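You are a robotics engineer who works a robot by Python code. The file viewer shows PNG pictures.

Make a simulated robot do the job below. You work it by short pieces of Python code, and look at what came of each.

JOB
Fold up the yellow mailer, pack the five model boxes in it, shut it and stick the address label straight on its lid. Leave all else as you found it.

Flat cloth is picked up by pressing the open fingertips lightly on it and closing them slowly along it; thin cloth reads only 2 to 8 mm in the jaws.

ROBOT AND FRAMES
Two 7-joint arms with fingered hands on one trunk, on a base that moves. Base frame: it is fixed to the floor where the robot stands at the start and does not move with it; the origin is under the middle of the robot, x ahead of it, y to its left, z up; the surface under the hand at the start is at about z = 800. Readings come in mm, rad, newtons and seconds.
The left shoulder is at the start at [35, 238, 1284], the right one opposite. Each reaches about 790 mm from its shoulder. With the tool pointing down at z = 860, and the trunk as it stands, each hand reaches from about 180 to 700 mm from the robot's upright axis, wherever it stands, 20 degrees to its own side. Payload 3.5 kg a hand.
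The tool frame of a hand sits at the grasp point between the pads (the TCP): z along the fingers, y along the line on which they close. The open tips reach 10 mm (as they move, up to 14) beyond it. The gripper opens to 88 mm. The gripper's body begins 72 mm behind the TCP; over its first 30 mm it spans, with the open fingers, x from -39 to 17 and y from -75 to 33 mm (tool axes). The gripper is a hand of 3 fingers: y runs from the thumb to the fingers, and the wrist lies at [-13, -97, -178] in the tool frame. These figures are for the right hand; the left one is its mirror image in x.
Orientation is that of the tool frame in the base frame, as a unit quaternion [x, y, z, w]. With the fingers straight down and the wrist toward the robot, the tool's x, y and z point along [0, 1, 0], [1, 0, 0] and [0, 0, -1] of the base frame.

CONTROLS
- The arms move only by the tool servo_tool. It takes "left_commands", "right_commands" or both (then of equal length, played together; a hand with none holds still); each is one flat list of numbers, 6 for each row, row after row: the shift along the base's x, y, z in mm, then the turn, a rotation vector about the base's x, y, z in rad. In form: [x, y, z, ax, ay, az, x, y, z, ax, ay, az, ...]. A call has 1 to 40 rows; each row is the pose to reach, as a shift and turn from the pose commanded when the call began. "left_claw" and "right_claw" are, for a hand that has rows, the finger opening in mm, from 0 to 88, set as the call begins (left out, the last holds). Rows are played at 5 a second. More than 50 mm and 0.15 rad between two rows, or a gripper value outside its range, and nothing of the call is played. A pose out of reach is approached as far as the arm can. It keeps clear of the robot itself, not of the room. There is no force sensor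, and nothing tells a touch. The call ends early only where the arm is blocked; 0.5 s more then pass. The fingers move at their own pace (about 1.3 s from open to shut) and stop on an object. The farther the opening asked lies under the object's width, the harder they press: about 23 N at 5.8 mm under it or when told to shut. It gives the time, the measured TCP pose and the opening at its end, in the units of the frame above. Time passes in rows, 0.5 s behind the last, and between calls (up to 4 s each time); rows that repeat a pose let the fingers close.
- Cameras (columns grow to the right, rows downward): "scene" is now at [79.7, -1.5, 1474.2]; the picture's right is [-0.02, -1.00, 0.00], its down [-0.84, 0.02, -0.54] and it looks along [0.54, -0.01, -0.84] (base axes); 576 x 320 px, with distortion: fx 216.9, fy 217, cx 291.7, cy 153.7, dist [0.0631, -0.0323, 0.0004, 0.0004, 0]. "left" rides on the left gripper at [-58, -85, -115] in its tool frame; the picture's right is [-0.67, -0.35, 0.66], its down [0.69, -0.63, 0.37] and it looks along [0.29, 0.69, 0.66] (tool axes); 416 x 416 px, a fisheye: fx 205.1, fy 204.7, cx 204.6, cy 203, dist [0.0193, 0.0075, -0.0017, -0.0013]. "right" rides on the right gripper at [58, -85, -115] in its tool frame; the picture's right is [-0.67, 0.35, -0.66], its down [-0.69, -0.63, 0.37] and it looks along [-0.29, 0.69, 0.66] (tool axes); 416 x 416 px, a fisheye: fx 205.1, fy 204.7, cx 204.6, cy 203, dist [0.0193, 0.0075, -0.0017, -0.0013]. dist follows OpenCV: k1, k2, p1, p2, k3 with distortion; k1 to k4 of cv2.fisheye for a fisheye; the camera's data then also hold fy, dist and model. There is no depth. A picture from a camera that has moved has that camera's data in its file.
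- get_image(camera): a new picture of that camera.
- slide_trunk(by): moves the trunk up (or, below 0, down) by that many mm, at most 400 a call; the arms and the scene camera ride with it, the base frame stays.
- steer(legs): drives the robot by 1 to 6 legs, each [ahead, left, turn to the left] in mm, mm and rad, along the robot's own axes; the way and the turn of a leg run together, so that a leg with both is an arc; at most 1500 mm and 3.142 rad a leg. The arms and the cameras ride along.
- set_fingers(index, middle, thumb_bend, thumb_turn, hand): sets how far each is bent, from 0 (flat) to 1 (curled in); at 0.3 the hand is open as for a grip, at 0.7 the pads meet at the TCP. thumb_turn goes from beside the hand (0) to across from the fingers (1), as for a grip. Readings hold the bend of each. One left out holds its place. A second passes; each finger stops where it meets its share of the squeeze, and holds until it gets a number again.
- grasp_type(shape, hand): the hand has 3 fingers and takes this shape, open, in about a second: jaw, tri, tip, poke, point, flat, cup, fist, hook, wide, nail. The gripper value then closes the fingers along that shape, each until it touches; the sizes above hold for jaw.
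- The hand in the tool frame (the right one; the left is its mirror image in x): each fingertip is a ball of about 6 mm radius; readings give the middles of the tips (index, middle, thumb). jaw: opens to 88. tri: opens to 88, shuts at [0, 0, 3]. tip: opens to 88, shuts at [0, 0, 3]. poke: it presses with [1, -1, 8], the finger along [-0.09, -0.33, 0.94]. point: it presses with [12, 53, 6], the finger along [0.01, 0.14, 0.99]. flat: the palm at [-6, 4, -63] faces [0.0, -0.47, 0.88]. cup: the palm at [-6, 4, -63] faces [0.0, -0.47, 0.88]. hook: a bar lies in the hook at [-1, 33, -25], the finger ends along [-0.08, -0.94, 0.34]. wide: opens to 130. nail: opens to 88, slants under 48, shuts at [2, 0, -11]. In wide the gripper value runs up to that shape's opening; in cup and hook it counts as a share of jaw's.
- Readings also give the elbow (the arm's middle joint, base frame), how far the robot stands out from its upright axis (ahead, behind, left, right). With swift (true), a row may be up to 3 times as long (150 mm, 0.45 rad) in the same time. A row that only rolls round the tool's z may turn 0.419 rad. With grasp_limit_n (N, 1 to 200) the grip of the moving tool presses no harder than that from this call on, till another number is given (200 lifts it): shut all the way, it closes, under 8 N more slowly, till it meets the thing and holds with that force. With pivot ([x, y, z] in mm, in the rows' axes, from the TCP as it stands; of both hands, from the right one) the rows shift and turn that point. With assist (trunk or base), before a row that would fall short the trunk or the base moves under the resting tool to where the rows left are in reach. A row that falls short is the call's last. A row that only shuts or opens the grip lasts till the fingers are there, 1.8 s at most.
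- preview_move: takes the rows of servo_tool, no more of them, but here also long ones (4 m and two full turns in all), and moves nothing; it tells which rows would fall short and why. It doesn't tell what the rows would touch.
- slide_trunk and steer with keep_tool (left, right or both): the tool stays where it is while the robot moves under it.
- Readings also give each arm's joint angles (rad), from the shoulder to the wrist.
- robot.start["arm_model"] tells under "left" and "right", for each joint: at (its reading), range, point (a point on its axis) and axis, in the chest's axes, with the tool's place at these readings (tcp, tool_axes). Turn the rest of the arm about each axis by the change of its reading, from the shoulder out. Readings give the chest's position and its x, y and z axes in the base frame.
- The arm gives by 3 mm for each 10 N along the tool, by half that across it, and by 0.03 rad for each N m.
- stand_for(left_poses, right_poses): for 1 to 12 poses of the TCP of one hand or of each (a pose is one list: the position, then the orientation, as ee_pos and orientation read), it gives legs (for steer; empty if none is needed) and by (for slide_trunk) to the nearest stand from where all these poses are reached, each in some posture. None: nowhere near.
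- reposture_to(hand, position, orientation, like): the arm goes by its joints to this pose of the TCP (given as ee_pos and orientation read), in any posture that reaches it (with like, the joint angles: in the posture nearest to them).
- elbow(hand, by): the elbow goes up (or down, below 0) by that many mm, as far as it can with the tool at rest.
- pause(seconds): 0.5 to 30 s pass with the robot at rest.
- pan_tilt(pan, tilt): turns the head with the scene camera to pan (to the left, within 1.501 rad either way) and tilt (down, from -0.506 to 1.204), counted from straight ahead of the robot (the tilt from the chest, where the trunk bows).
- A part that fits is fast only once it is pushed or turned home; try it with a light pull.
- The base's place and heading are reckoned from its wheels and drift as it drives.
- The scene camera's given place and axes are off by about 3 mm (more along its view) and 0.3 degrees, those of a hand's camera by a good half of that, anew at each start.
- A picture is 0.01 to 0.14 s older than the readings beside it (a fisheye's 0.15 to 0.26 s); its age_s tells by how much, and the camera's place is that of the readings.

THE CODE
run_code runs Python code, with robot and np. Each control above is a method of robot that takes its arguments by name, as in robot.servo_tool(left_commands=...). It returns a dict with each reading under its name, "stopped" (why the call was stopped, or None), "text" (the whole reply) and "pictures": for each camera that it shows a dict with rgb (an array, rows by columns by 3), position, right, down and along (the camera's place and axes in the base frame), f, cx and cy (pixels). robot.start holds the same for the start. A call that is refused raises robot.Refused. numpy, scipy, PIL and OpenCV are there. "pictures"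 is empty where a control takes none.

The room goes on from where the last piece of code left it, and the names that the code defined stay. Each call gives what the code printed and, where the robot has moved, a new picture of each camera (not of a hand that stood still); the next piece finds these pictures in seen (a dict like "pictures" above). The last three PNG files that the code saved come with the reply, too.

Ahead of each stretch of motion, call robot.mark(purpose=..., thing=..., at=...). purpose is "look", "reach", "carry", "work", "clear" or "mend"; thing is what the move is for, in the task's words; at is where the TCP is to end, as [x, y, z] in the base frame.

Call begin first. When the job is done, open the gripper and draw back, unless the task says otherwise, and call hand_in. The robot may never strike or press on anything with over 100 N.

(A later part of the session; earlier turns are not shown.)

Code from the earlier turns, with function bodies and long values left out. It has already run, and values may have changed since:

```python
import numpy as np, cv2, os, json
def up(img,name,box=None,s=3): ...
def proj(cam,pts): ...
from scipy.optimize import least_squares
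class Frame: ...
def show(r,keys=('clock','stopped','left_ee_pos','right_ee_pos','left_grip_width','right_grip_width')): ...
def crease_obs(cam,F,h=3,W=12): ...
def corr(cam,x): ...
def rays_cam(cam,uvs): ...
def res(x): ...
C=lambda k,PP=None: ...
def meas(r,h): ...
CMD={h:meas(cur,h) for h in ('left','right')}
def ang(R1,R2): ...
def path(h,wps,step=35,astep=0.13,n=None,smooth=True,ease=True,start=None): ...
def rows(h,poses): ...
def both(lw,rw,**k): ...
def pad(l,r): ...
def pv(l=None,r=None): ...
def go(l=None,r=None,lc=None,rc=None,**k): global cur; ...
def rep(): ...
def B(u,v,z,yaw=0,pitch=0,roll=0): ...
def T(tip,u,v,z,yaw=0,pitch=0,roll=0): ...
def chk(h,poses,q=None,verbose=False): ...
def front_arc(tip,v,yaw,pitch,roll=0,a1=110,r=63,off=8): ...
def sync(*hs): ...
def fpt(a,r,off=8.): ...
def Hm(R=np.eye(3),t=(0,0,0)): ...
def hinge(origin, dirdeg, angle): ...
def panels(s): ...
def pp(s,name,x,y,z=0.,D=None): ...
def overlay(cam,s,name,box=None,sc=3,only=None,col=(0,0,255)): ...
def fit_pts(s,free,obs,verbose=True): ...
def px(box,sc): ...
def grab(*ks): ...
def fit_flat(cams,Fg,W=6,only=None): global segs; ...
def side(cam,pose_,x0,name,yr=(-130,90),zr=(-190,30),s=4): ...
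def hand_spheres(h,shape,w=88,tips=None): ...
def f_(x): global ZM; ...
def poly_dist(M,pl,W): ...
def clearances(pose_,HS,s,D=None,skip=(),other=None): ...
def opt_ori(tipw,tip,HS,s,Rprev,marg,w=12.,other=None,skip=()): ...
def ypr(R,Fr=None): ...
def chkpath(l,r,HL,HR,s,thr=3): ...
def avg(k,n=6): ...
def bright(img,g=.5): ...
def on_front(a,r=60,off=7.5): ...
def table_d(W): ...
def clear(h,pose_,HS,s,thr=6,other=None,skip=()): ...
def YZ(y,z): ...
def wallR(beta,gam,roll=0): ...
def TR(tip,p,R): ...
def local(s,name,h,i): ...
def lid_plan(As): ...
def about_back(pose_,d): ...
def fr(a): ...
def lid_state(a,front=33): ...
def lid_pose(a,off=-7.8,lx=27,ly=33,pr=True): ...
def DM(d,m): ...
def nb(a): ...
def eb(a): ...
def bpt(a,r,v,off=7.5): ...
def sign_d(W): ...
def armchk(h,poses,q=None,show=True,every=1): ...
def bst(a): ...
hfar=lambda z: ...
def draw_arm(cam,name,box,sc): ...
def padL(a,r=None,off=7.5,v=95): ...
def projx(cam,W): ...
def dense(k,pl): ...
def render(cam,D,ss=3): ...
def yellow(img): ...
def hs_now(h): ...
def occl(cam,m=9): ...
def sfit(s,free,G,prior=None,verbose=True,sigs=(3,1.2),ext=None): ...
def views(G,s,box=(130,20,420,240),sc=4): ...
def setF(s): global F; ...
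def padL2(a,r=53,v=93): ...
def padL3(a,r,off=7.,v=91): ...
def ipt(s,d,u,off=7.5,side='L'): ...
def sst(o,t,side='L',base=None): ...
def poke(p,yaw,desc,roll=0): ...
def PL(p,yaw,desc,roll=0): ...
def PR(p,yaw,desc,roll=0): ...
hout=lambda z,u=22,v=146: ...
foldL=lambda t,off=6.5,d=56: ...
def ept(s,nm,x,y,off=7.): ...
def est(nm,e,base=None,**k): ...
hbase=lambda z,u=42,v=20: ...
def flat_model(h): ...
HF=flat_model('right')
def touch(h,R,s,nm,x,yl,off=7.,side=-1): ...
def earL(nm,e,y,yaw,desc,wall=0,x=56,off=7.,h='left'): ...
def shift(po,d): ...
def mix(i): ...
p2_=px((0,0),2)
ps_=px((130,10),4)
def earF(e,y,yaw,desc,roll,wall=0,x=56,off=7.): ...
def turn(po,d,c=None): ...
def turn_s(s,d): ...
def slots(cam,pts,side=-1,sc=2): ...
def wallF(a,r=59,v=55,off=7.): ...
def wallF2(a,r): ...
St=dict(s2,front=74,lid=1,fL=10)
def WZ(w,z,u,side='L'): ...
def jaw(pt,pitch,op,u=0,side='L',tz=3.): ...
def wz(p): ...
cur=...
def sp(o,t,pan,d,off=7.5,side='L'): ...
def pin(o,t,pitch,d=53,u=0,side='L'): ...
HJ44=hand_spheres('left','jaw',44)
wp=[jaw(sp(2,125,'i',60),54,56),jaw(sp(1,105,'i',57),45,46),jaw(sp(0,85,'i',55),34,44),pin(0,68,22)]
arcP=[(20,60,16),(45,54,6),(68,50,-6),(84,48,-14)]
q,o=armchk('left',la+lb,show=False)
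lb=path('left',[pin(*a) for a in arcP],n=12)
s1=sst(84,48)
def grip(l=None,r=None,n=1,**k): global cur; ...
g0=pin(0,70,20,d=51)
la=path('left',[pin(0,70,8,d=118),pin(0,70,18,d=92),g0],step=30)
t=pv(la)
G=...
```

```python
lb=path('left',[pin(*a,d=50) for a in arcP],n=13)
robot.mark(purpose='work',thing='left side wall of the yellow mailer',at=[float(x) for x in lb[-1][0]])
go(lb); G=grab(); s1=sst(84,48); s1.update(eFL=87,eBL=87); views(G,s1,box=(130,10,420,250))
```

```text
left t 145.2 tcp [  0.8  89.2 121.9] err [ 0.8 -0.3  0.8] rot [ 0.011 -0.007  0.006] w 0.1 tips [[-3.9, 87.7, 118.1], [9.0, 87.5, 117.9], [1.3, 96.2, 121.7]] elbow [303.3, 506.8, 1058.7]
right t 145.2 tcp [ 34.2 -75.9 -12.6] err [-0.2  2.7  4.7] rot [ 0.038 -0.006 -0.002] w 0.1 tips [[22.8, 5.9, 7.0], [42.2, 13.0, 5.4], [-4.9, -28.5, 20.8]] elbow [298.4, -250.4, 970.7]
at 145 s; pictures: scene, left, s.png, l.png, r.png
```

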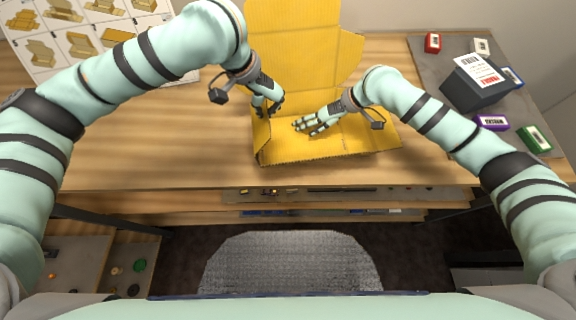

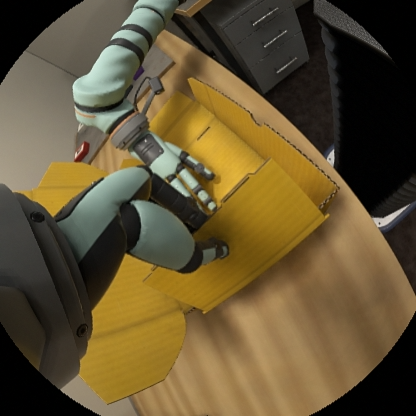

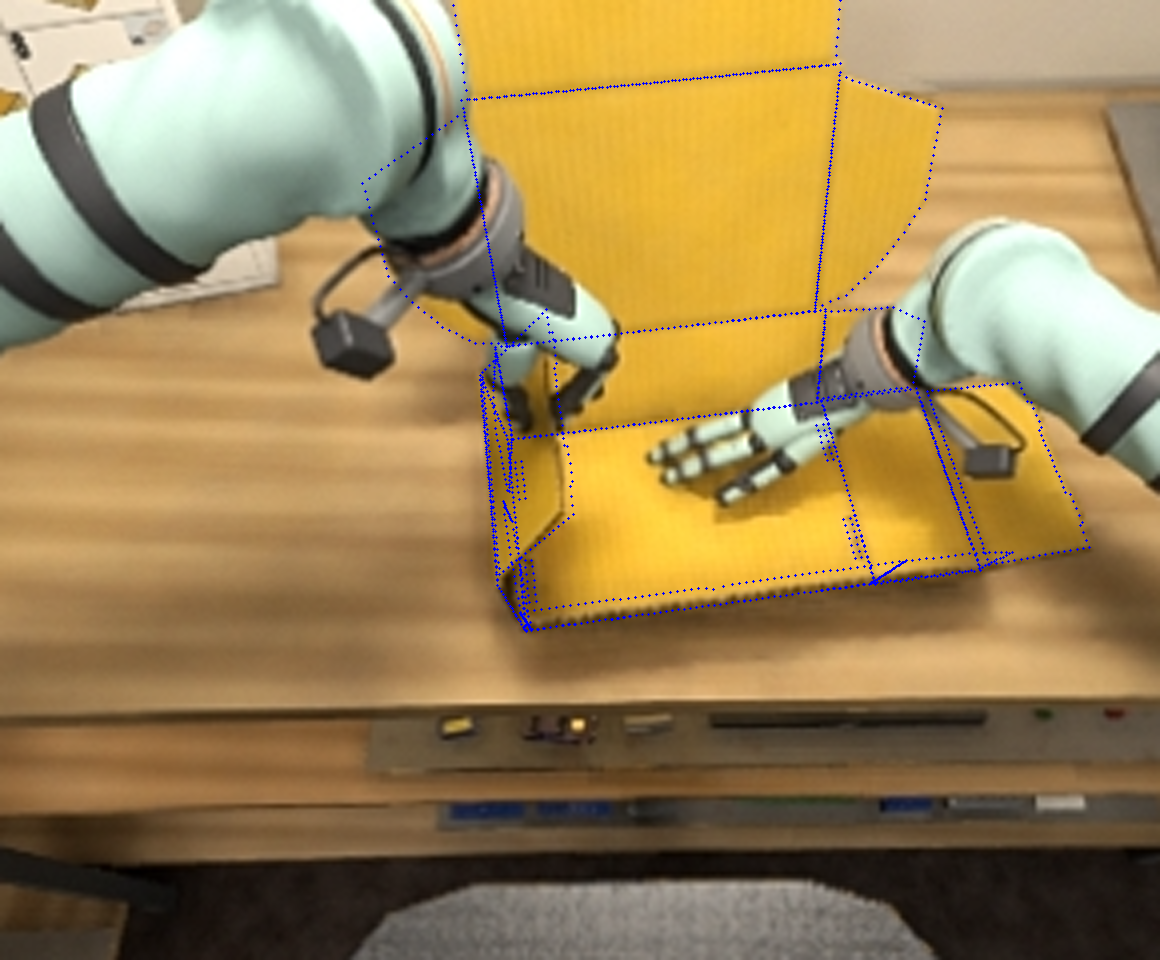

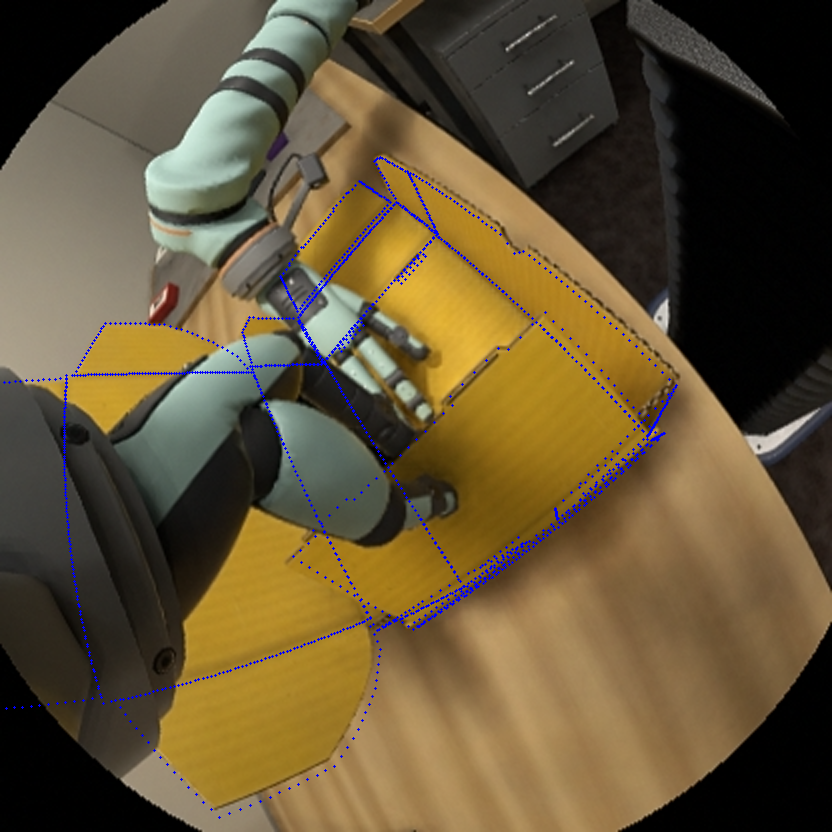

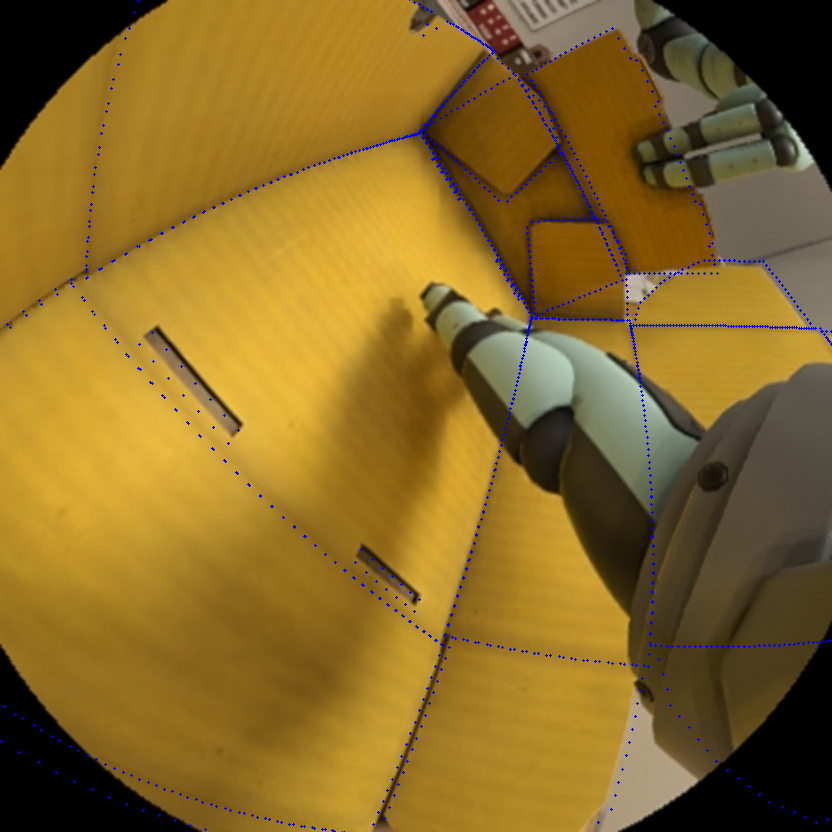

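```python
St.update(front=72,eFL=84,eBL=84)
seq=[(76,54,'i',49,2,18),(66,63,'i',47,22,40),(56,70,'i',40,44,68),(49,70,'i',20,60,88),(49,69,'s',4,66,88),(54,69,'o',66,66,88),(70,66,'o',63,58,88),(85,64,'o',57,50,88)]
wp=[jaw(sp(o,t,pn,d),pi,op) for o,t,pn,d,pi,op in seq]
for (o,t,pn,d,pi,op),po in zip(seq,wp): print(o,t,sp(o,t,pn,d).round(0),clear('left',po,hand_spheres('left','jaw',op),sst(o,t),thr=10,other=(CMD['right'],HF)))
la=path('left',wp,n=24); q,o=armchk('left',la,show=False); print(len(la),o.min(0),o.max(0)); t=pv(la)
if 'short' not in t:
    robot.mark(purpose='work',thing='left side wall of the yellow mailer',at=[float(x) for x in la[-1][0]])
    go(la,lc=88); G=grab(); s1=sst(85,64); views(G,s1,box=(130,10,420,250))
```

```text
76 54 [ 10. 122.] {'th2-iL-': 0.2, 'ix2-iL+': 6.7, 'mi2-iL+': 6.8}
66 63 [ -5. 117.] {'th2-iL-': 0.4}
56 70 [-23. 106.] {'th2-iL-': 0.5}
49 70 [-46.  85.] {'th2-iL-': 0.5}
49 69 [-56.  60.] {'th2-sL-': 0.4, 'th2-iL-': 1.5, 'th2-oL-': 2.4}
54 69 [-45.  50.] {'th2-oL-': 0.0, 'th2-sL-': 2.7, 'th1-sL-': 7.2, 'th1-oL-': 7.4, 'mi2-iL-': 7.7, 'ix2-iL-': 7.7, 'th2-iL+': 9.6}
70 66 [-29.  58.] {'th2-oL-': 0.1, 'th2-sL-': 4.8, 'th1-oL-': 7.7, 'th1-sL-': 7.7, 'ix2-iL-': 9.3, 'mi2-iL-': 9.3}
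85 64 [-12.  58.] {'th2-oL-': 0.2, 'th1-oL-': 8.8, 'th2-sL-': 9.4, 'th1-sL-': 9.5}
24 [1.48040985e-03 3.17439881e+01 1.75587240e+02 3.68862438e+02] [3.20703603e-02 1.99558996e+02 2.16571279e+02 4.43897627e+02]
preview: every row is in reach
left fingertips at the last pose, as now bent (base frame): [[427.0, 214.0, 897.0], [440.0, 215.0, 897.0], [430.0, 221.0, 890.0]]
left t 150.5 tcp [ -0.3 109.7 102.6] err [-0.3  8.8  4.7] rot [0.039 0.004 0.008] w 80.5 tips [[-4.7, 74.8, 137.9], [9.1, 73.7, 137.8], [-0.5, 144.5, 64.5]] elbow [125.1, 500.5, 886.5]
right t 150.5 tcp [ 32.2 -76.  -11.1] err [-2.2  2.7  6.2] rot [ 0.04  -0.01  -0.006] w 0.1 tips [[18.8, 7.6, 12.6], [42.9, 11.3, 5.4], [-7.0, -28.4, 22.3]] elbow [301.0, -251.9, 969.2]
at 151 s; pictures: scene, right, left, s.png, l.png, r.png
```

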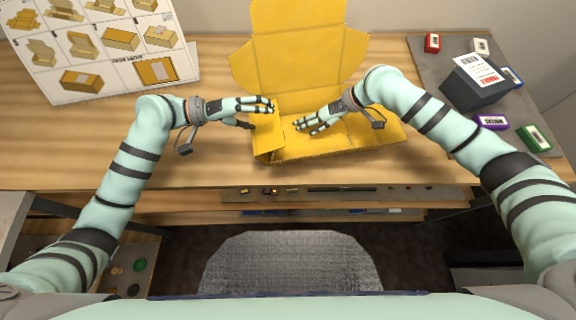

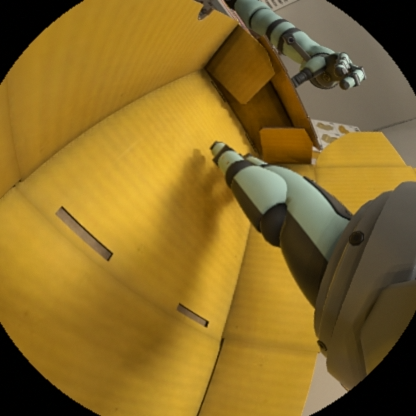

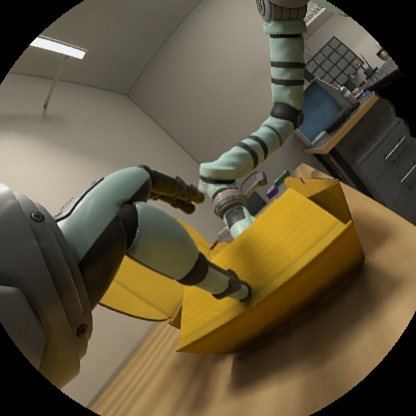

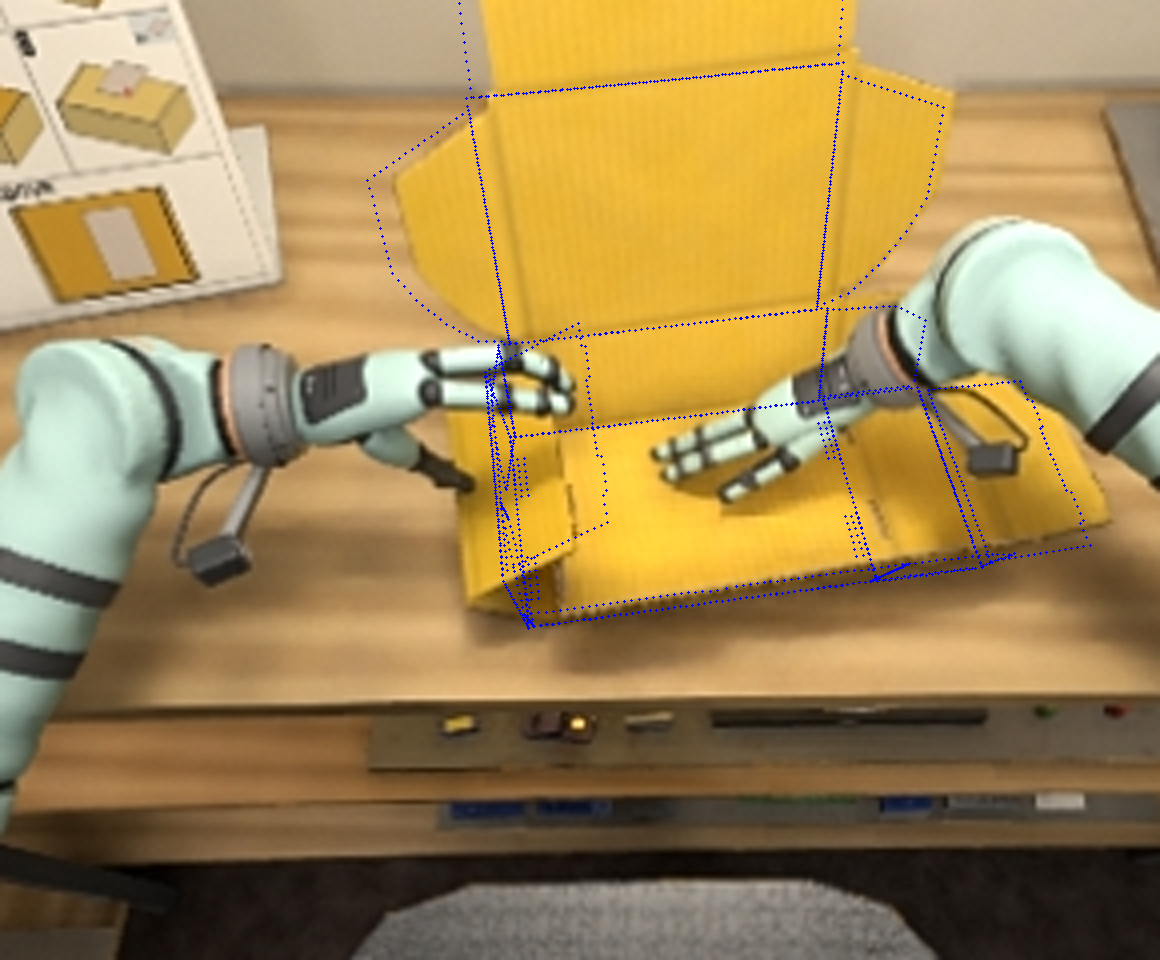

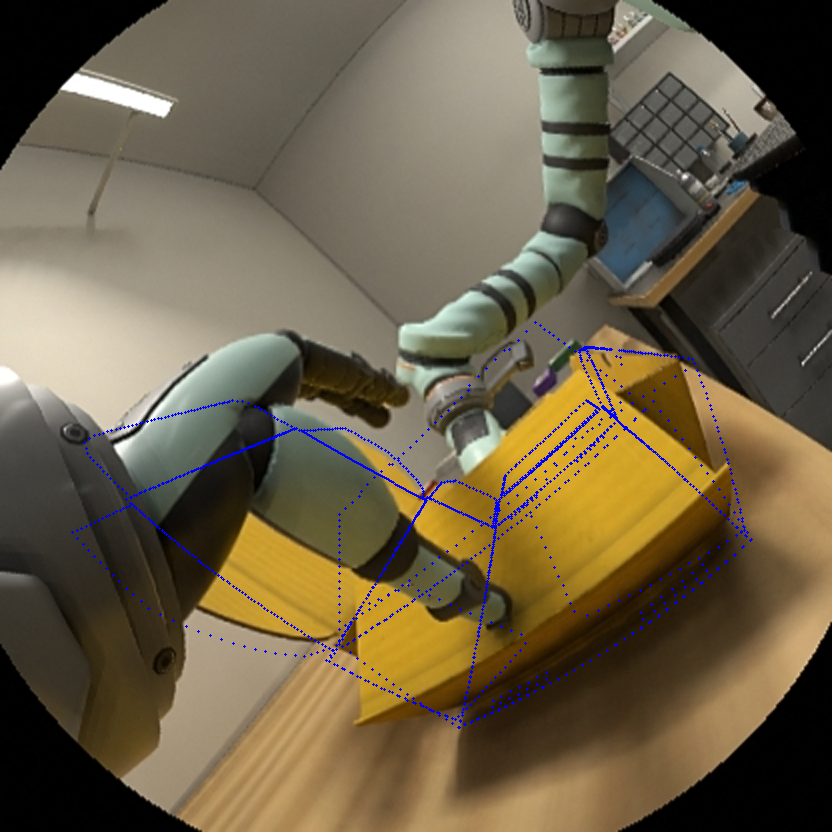

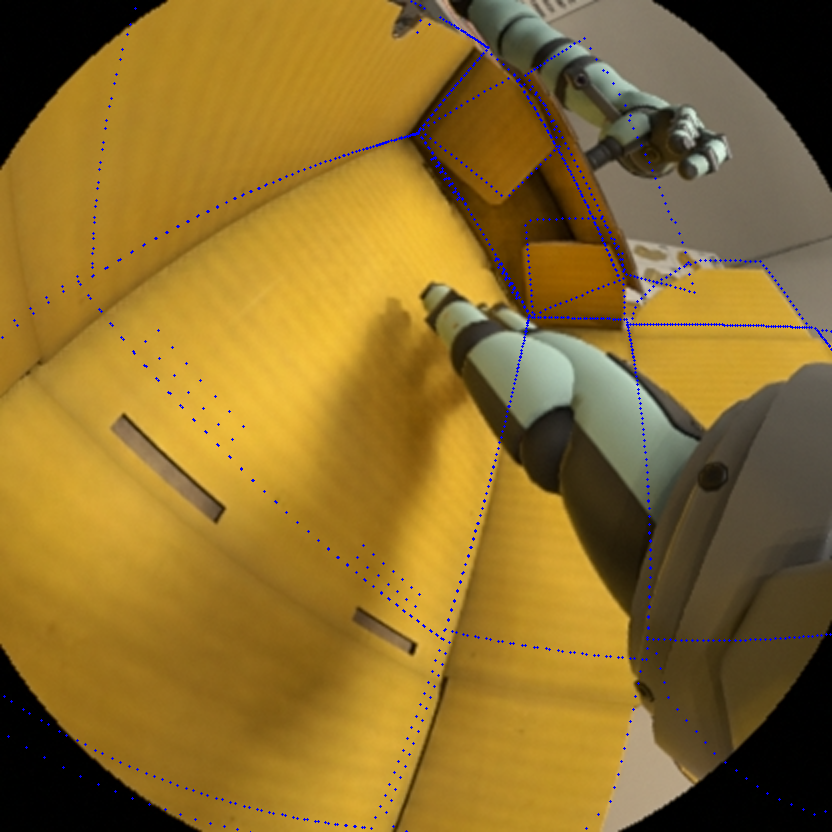

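```python
def sst_fit(s,free,obs,side='L'):
    def mk(x):
        t=dict(s); t.update({k:v for k,v in zip(free,x) if k!='t'})
        if 't' in free: t['s'+side]=t['i'+side]=x[free.index('t')]/2
        return t
    def f(x):
        t=mk(x); D=panels(t); return np.concatenate([proj(o[0],pp(t,o[2],*o[3:],D=D))-o[1] for o in obs])
    r=least_squares(f,[s['s'+side]+s['i'+side] if k=='t' else s[k] for k in free],loss='soft_l1'); t=mk([float(v) for v in r.x])
    print({k:round(v,1) for k,v in zip(free,r.x.tolist())},'res',np.abs(r.fun).reshape(-1,2).max(1).round(1)); return t
obs=slots(G['right'],[(118,421),(221,515),(356,614),(415,648)])+[(G['left'],p2_(357,724),'sL',3,-74,-1),(G['left'],p2_(727,468),'sL',3,74,-1),(G['left'],p2_(577,378),'iL',70.5,71.5,-1),(G['scene'],ps_(468,608),'sL',3,74,-1),(G['scene'],ps_(573,550),'iL',70.5,71.5,-1),(G['scene'],ps_(1110,520),'iR',70.5,-71.5,0),(G['left'],p2_(679,359),'front',73,-114.7,0),(G['left'],p2_(731,515),'base',-76.7,118,0)]
s2=sst_fit(sst(45,110),['x','y','yaw','oL','t','front','dz','rx'],obs)
print(local(s2,'iL','left',2)); views(G,s2,box=(130,10,420,250))
```

```text
{'x': 460.2, 'y': 104.6, 'yaw': 15.4, 'oL': 44.9, 't': 113.3, 'front': 71.0, 'dz': -0.9, 'rx': -0.4} res [0.7 0.3 0.8 0.4 2.1 1.4 8.2 1.6 1.2 0.1 1.5 1.5]
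[ 8.9 -3.  -3.3]
at 151 s; pictures: s.png, l.png, r.png
```

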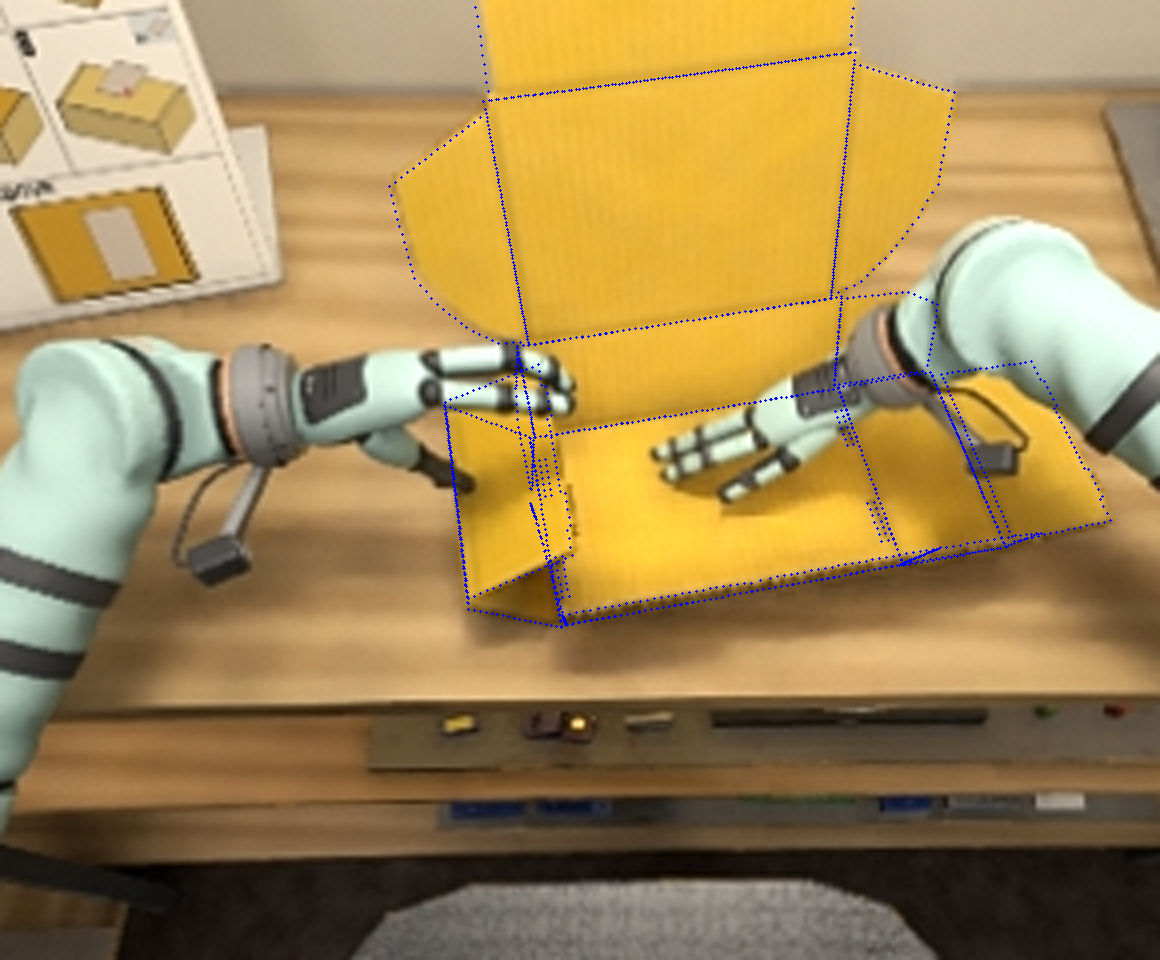

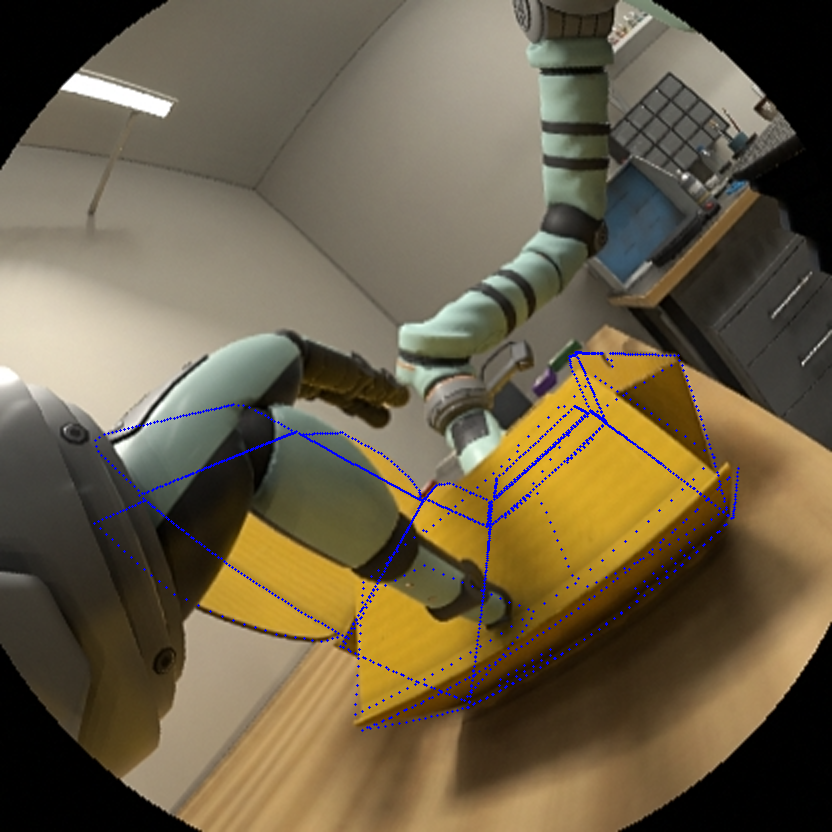

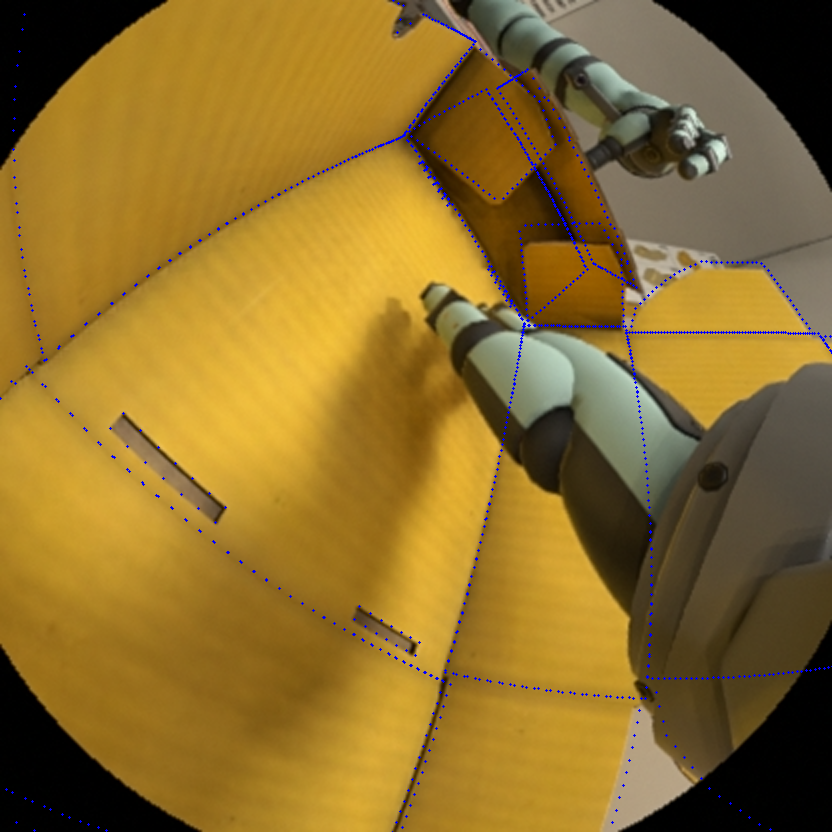

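```python
St.update(x=460.2,y=104.6,yaw=15.4,front=71); setF(St); rep()
la=path('left',[jaw((-58,70),52,88),jaw((-74,66),56,88),jaw((-84,58),56,88)],n=6)
robot.mark(purpose='mend',thing='left side wall of the yellow mailer',at=[float(x) for x in la[-1][0]])
go(la); cur=robot.grasp_type(shape='wide',hand='left'); rep(); print(cur['left_fingertips'],cur['left_bend'])
G=grab(); s1=sfit(sst(40,68),['oL','iL','front','back','lid'],G,sigs=(3,1.2)); views(G,dict(s1,eFL=72,eBL=72),box=(130,10,420,250))
```

```text
left t 150.5 tcp [  1.6 127.2 102.6] err [0.1 8.8 4.7] rot [0.04  0.002 0.008] w 80.5 tips [[-4.2, 92.7, 137.9], [9.4, 90.9, 137.8], [3.0, 162.1, 64.5]] elbow [125.1, 500.5, 886.5]
right t 150.5 tcp [ 25.7 -59.7 -11.1] err [-2.1  2.8  6.2] rot [ 0.04  -0.012 -0.006] w 0.1 tips [[16.1, 24.4, 12.6], [40.4, 27.0, 5.4], [-11.2, -10.4, 22.3]] elbow [301.0, -251.9, 969.2]
left t 152.7 tcp [  1.3 176.2 100.4] err [ 1.3 -0.7 -0.7] rot [ 0.005 -0.001  0.004] w 85.9 tips [[-3.3, 146.6, 140.2], [10.4, 145.5, 140.3], [2.0, 203.2, 59.3]] elbow [86.2, 501.4, 880.7]
right t 152.7 tcp [ 28.2 -59.7 -11.4] err [0.4 2.7 5.9] rot [ 0.036 -0.005 -0.   ] w 0.1 tips [[21.3, 20.9, 7.2], [39.2, 29.8, 7.1], [-8.8, -10.6, 22.0]] elbow [301.3, -249.0, 968.7]
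left t 153.6 tcp [  1.7 176.1 100.3] err [ 1.7 -0.8 -0.8] rot [0.005 0.001 0.003] w 119.5 tips [[-3.3, 144.4, 161.1], [11.9, 145.4, 164.5], [2.5, 225.3, 49.4]] elbow [89.9, 501.9, 876.5]
right t 153.6 tcp [ 28.  -60.3 -12.2] err [0.2 2.1 5.1] rot [ 0.038 -0.007  0.   ] w 80.7 tips [[18.9, 21.0, 8.3], [39.6, 29.5, 7.5], [-9.1, -11.2, 21.2]] elbow [303.8, -252.9, 970.0]
[[-5.2, 68.1, -8.1], [10.0, 70.3, -10.8], [1.0, -69.8, -12.0]] [0.13, 0.16, 0.0, 1.0]
{'oL': 40.8, 'iL': 37.8, 'front': 73.9, 'back': 65.3, 'lid': 5.2} cost 1514.2
at 154 s; pictures: scene, left, s.png, l.png, r.png
```

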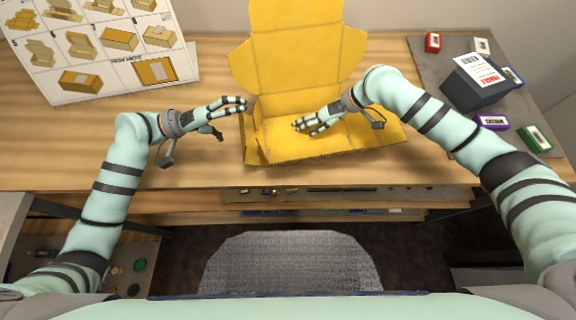

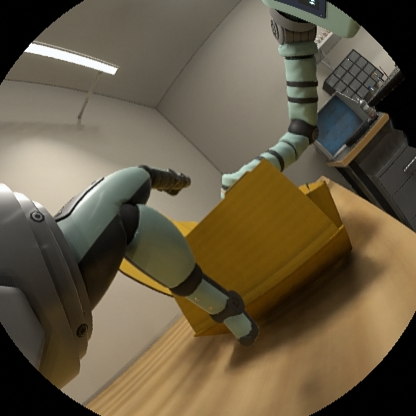

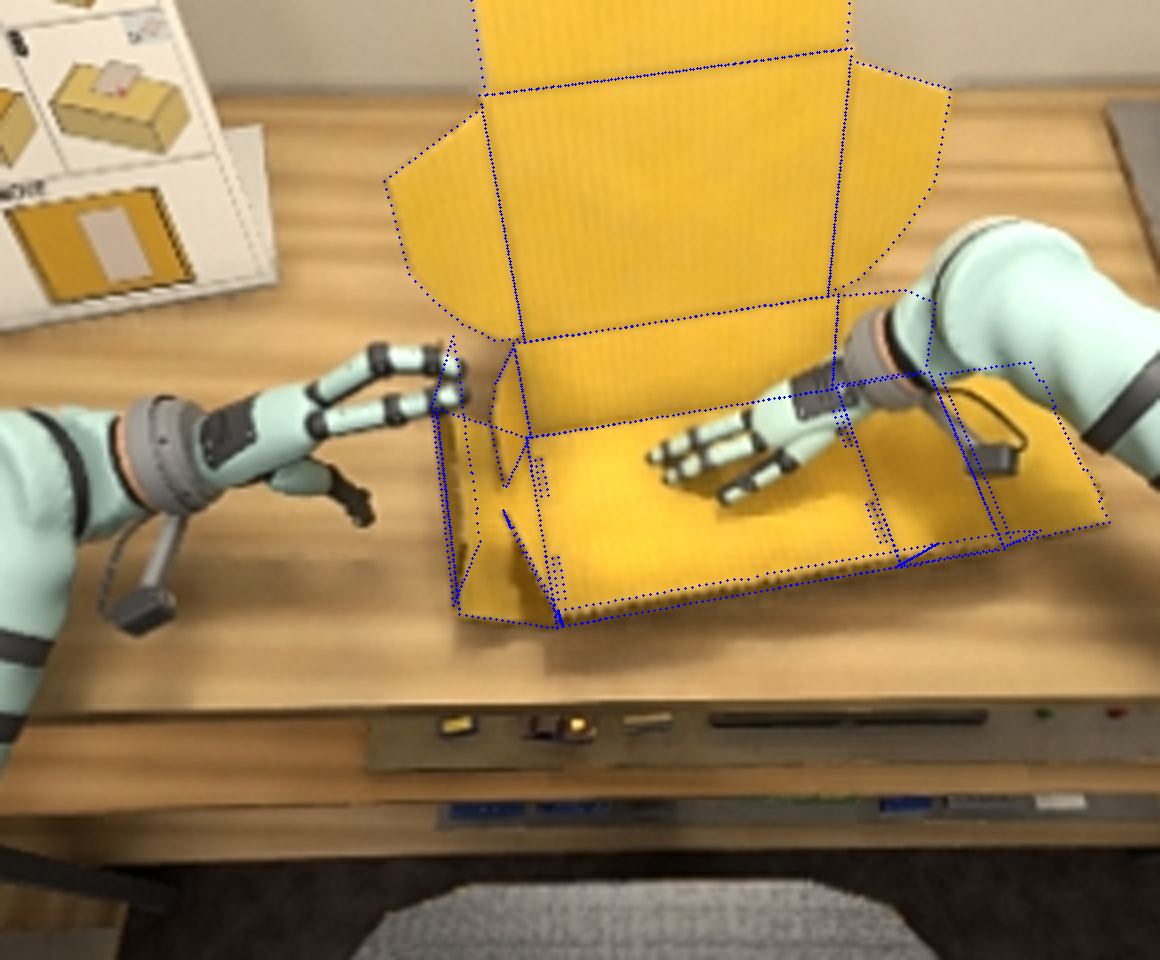

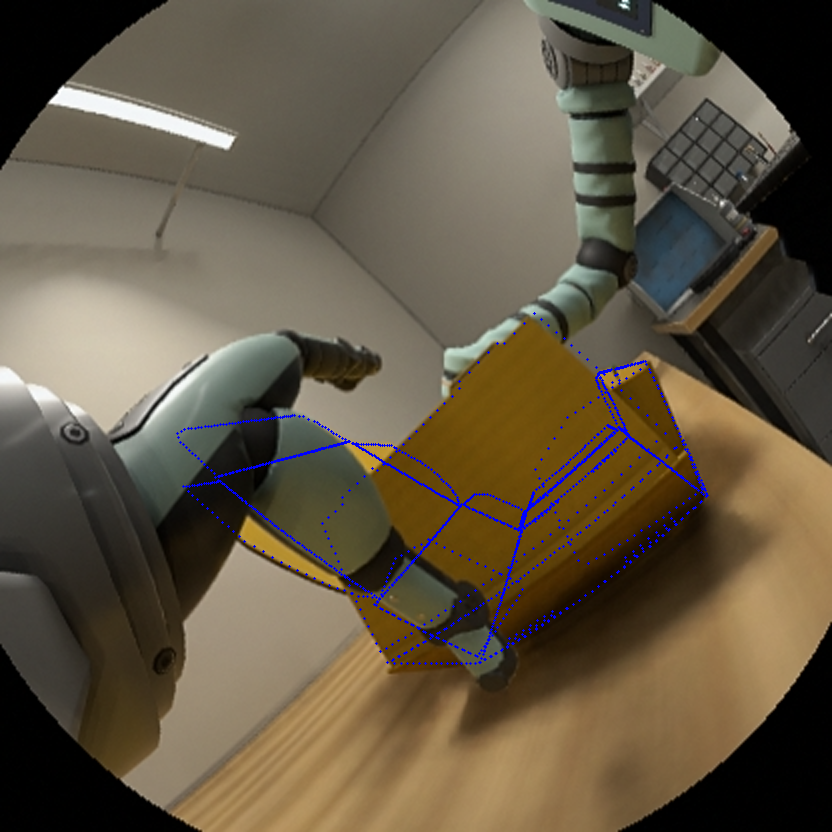

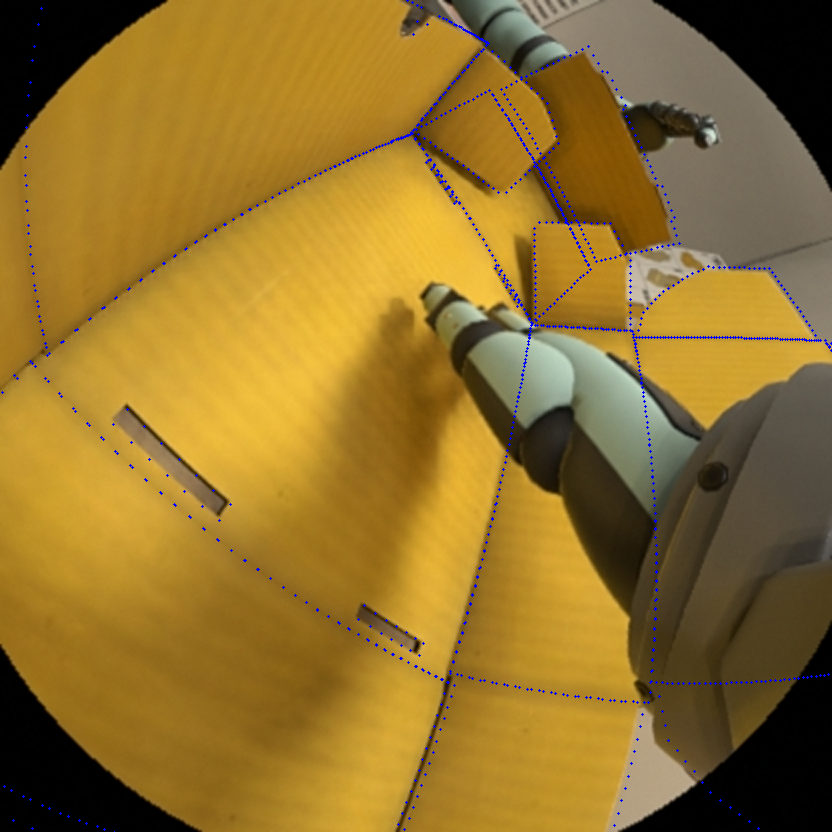

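```python
def tz_(w): return float(np.interp(w,[0,70,88,108,130],[3,2.5,1.5,-3.5,-12]))
def HW(h,w):
    if w<=88: return hand_spheres(h,'jaw',max(w,3))
    Pn,Rd,Nm=hand_spheres(h,'jaw',88); Pn=Pn.copy(); f=(w-88)/42.; t=w/2+5; z=tz_(w); sg=1 if h=='right' else -1
    L_=lambda a,b:np.array(a,float)*(1-f)+np.array(b,float)*f
    ch={'th':[(2,-28,-77),L_((1,-42,-42),(1,-48,-47)),L_((0,-49,-14),(0,-62,-24)),(0,-t,z)],'ix':[(12,25,-65),L_((8,44,-35),(9,49,-40)),L_((6,50,-13),(7,62,-22)),(5,t,z+2)],'mi':[(-12,25,-65),L_((-11,45,-35),(-11,50,-40)),L_((-10,51,-13),(-10,64,-23)),(-9,t,z+1)]}
    for n,pts in ch.items():
        for k in range(3):
            i=np.where(Nm==n+str(k))[0]; a,b=np.array(pts[k],float),np.array(pts[k+1],float); Pn[i]=(a+(b-a)*np.linspace(0,1,len(i))[:,None])*[sg,1,1]
    return Pn,Rd,Nm
def jaw(pt,pitch,op,u=0,side='L'):
    return T([0,-(op/2+6),tz_(op)],*WZ(pt[0],pt[1],u,side),-90 if side=='L' else 90,pitch,0)
St.update(front=72,back=68,lid=2,eFL=74,eBL=74); St=sst(40,68)
seq=[(40,68,58,14,62),(42,68,59,7.5,62),(55,68,60,7.5,60),(70,68,59,7.5,55),(86,68,56,7.5,48)]
wp=[jaw(sp(o,t,'o',r,off),pi,106) for o,t,r,off,pi in seq]
for (o,t,r,off,pi),po in zip(seq,wp): print(o,sp(o,t,'o',r,off).round(0),clear('left',po,HW('left',106),sst(o,t),thr=12,other=(CMD['right'],HF)))
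la=path('left',[jaw((-84,32),61,106)]+wp,n=17); chkpath(la[:7],None,HW('left',106),HF,St,thr=5)
q,o=armchk('left',la,show=False); print(len(la),o.min(0),o.max(0)); t=pv(la)
if 'short' not in t:
    robot.mark(purpose='work',thing='left side wall of the yellow mailer',at=[float(x) for x in la[-1][0]])
    go(la,lc=106); print(cur['left_fingertips']); G=grab(); s1=dict(sst(86,68),eFL=88,eBL=88); views(G,s1,box=(130,10,420,250))
```

```text
40 [-53.  28.] {'th1-oL-': 2.9, 'th1-sL-': 3.1, 'th2-oL-': 4.9, 'th2-sL-': 5.1, 'ix0-iL-': 5.3, 'mi0-iL-': 6.0, 'th1-iL-': 6.6, 'ix1-iL-': 6.9, 'mi1-iL-': 7.8, 'th2-iL-': 11.1, 'th0-iL-': 12.0}
42 [-49.  35.] {'th1-oL-': -2.8, 'th1-sL-': -2.7, 'th2-oL-': -1.5, 'th2-sL-': -0.7, 'th1-iL-': 1.4, 'th2-iL-': 5.2, 'th0-iL-': 11.0, 'ix0-iL-': 11.3, 'th0-sL-': 11.4, 'mi0-iL-': 11.9}
55 [-41.  46.] {'th2-oL-': -1.4, 'th1-oL-': 0.4, 'th1-sL-': 0.4, 'th2-sL-': 1.6, 'th1-iL-': 5.3, 'th2-iL-': 7.8}
70 [-27.  54.] {'th2-oL-': -1.3, 'th1-oL-': 2.7, 'th1-sL-': 2.9, 'th2-sL-': 4.0, 'th1-iL-': 8.9, 'th2-iL+': 10.9}
86 [-11.  57.] {'th2-oL-': -1.2, 'th1-oL-': 4.9, 'th1-sL-': 5.7, 'th2-sL-': 7.1}
  row 7 L {'th1-oL-': 2.7, 'th1-sL-': 2.9, 'th2-oL-': 4.7, 'th2-sL-': 4.9} R {}
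17 [1.27063937e-03 2.32808355e+01 1.88652750e+02 4.02730483e+02] [2.97485928e-01 6.32389188e+01 1.95684030e+02 4.36537638e+02]
preview: every row is in reach
left fingertips at the last pose, as now bent (base frame): [[443.0, 149.0, 956.0], [457.0, 153.0, 958.0], [423.0, 244.0, 854.0]]
left t 157.5 tcp [ 0.4 88.  99.1] err [ 0.4 -0.   0.4] rot [ 0.009 -0.002  0.002] w 107.0 tips [[-4.6, 50.7, 143.3], [9.2, 49.2, 143.9], [-0.2, 131.0, 58.6]] elbow [137.7, 477.7, 877.5]
right t 157.5 tcp [ 26.5 -58.9 -12.1] err [-1.3  3.6  5.2] rot [ 0.041 -0.01   0.005] w 80.7 tips [[18.5, 20.9, 6.0], [38.1, 29.0, 6.1], [-10.8, -10.0, 21.4]] elbow [303.8, -252.9, 970.0]
[[-5.0, 57.8, -2.4], [8.8, 59.2, -1.7], [-0.6, -58.9, -4.4]]
at 157 s; pictures: scene, left, s.png, l.png, r.png
```

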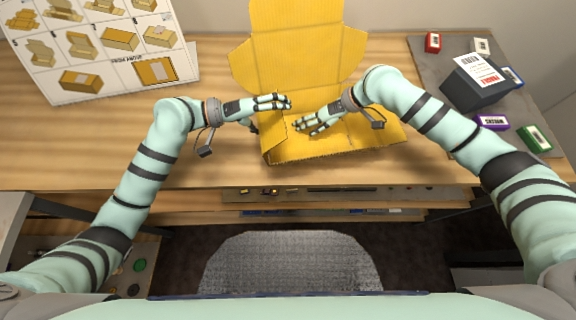

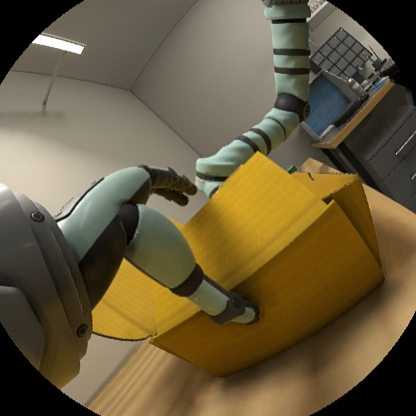

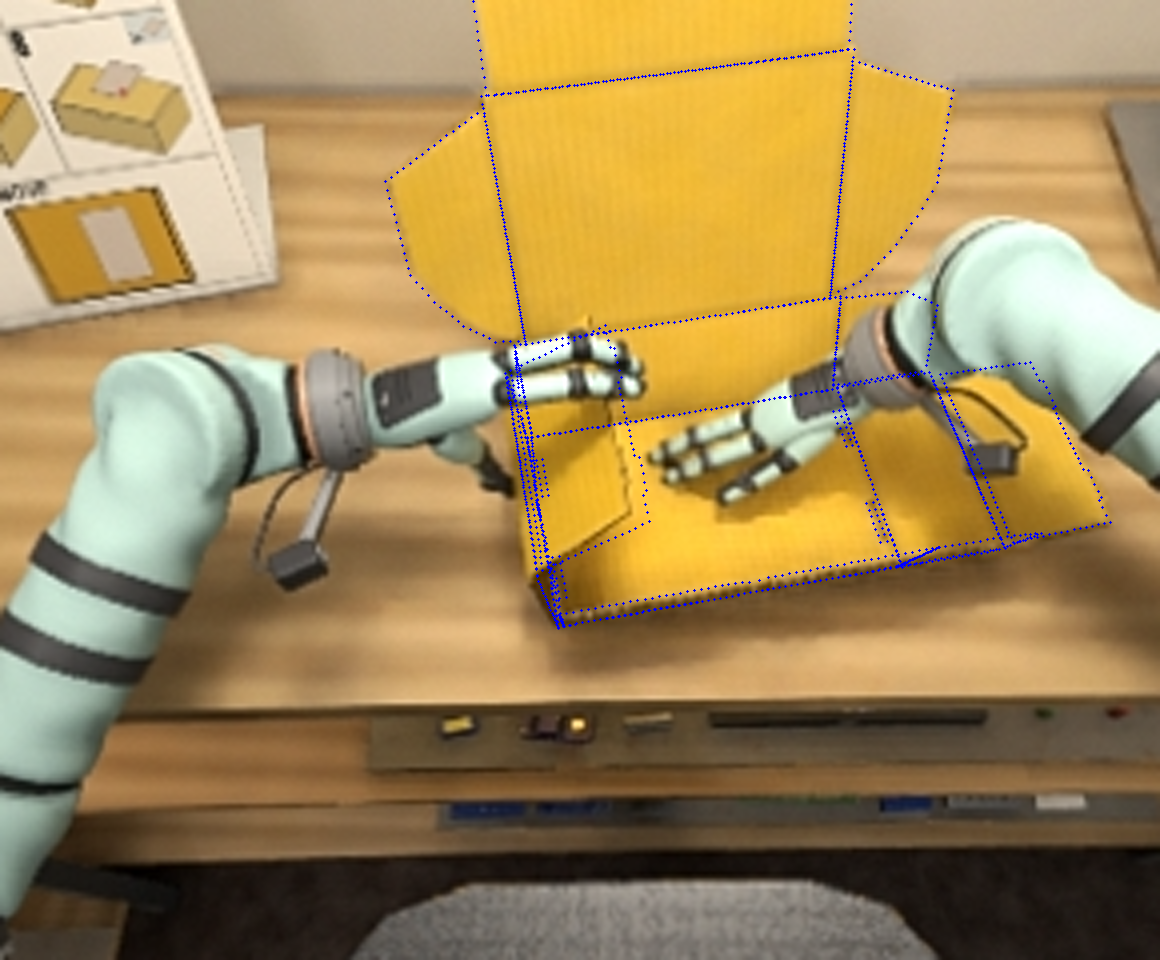

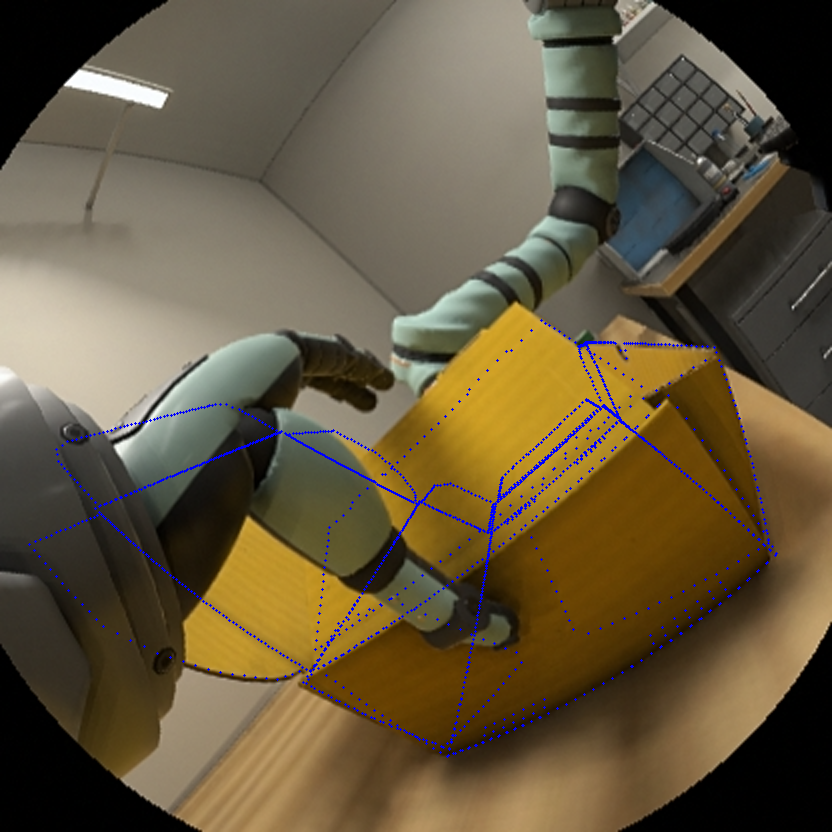

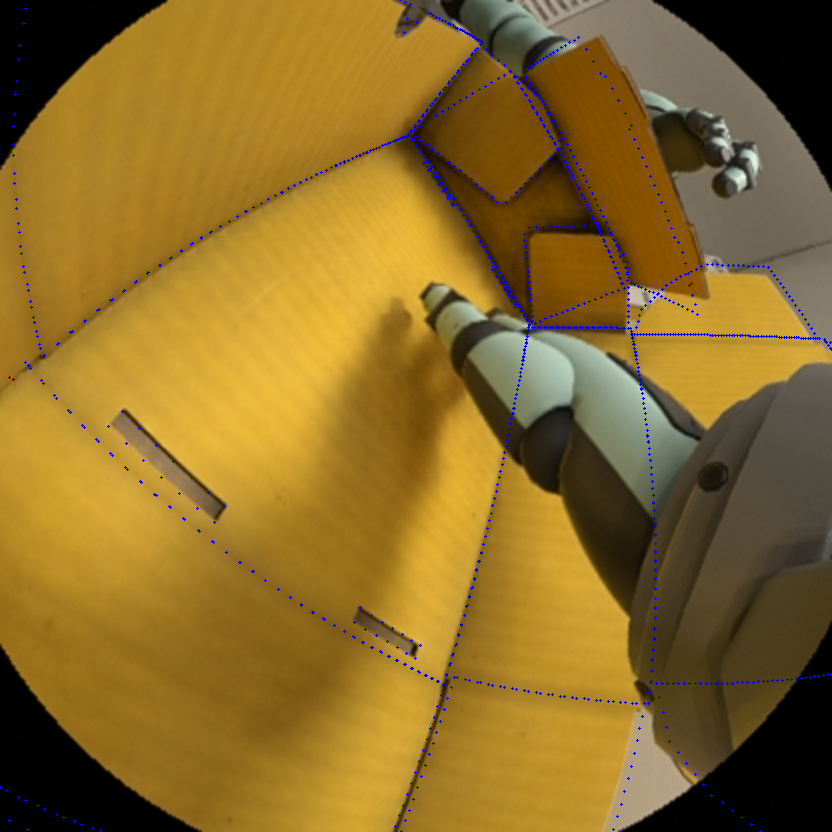

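```python
la=path('left',[jaw((-10,56),49,86),jaw((-9,55),48,68),jaw((-8.5,54),38,66),jaw((-8,53),27,66)],n=13)
robot.mark(purpose='work',thing='left inner wall of the yellow mailer',at=[float(x) for x in la[-1][0]])
go(la,lc=66); G=grab(); s1=dict(sst(89,88),eFL=90,eBL=90,back=66)
overlay(G['scene'],s1,'s.png',box=(220,60,340,190),sc=8); overlay(G['left'],s1,'l.png',sc=2); up(bright(G['right']['rgb'],.7),'r.png',box=(190,10,370,190),s=5)
```

```text
left t 160.5 tcp [ 1.1 92.2 72.4] err [ 1.1 -0.5 -0.6] rot [0.012 0.004 0.002] w 65.8 tips [[-3.4, 57.1, 86.7], [9.8, 62.6, 83.7], [1.2, 136.6, 48.2]] elbow [170.2, 508.3, 910.4]
right t 160.5 tcp [ 26.5 -59.3 -11.8] err [-1.3  3.2  5.5] rot [ 0.041 -0.01   0.007] w 0.0 tips [[17.8, 22.2, 7.2], [37.9, 28.6, 6.3], [-11.0, -10.5, 21.7]] elbow [300.2, -253.8, 967.6]
at 160 s; pictures: scene, right, left, s.png, l.png, r.png
```

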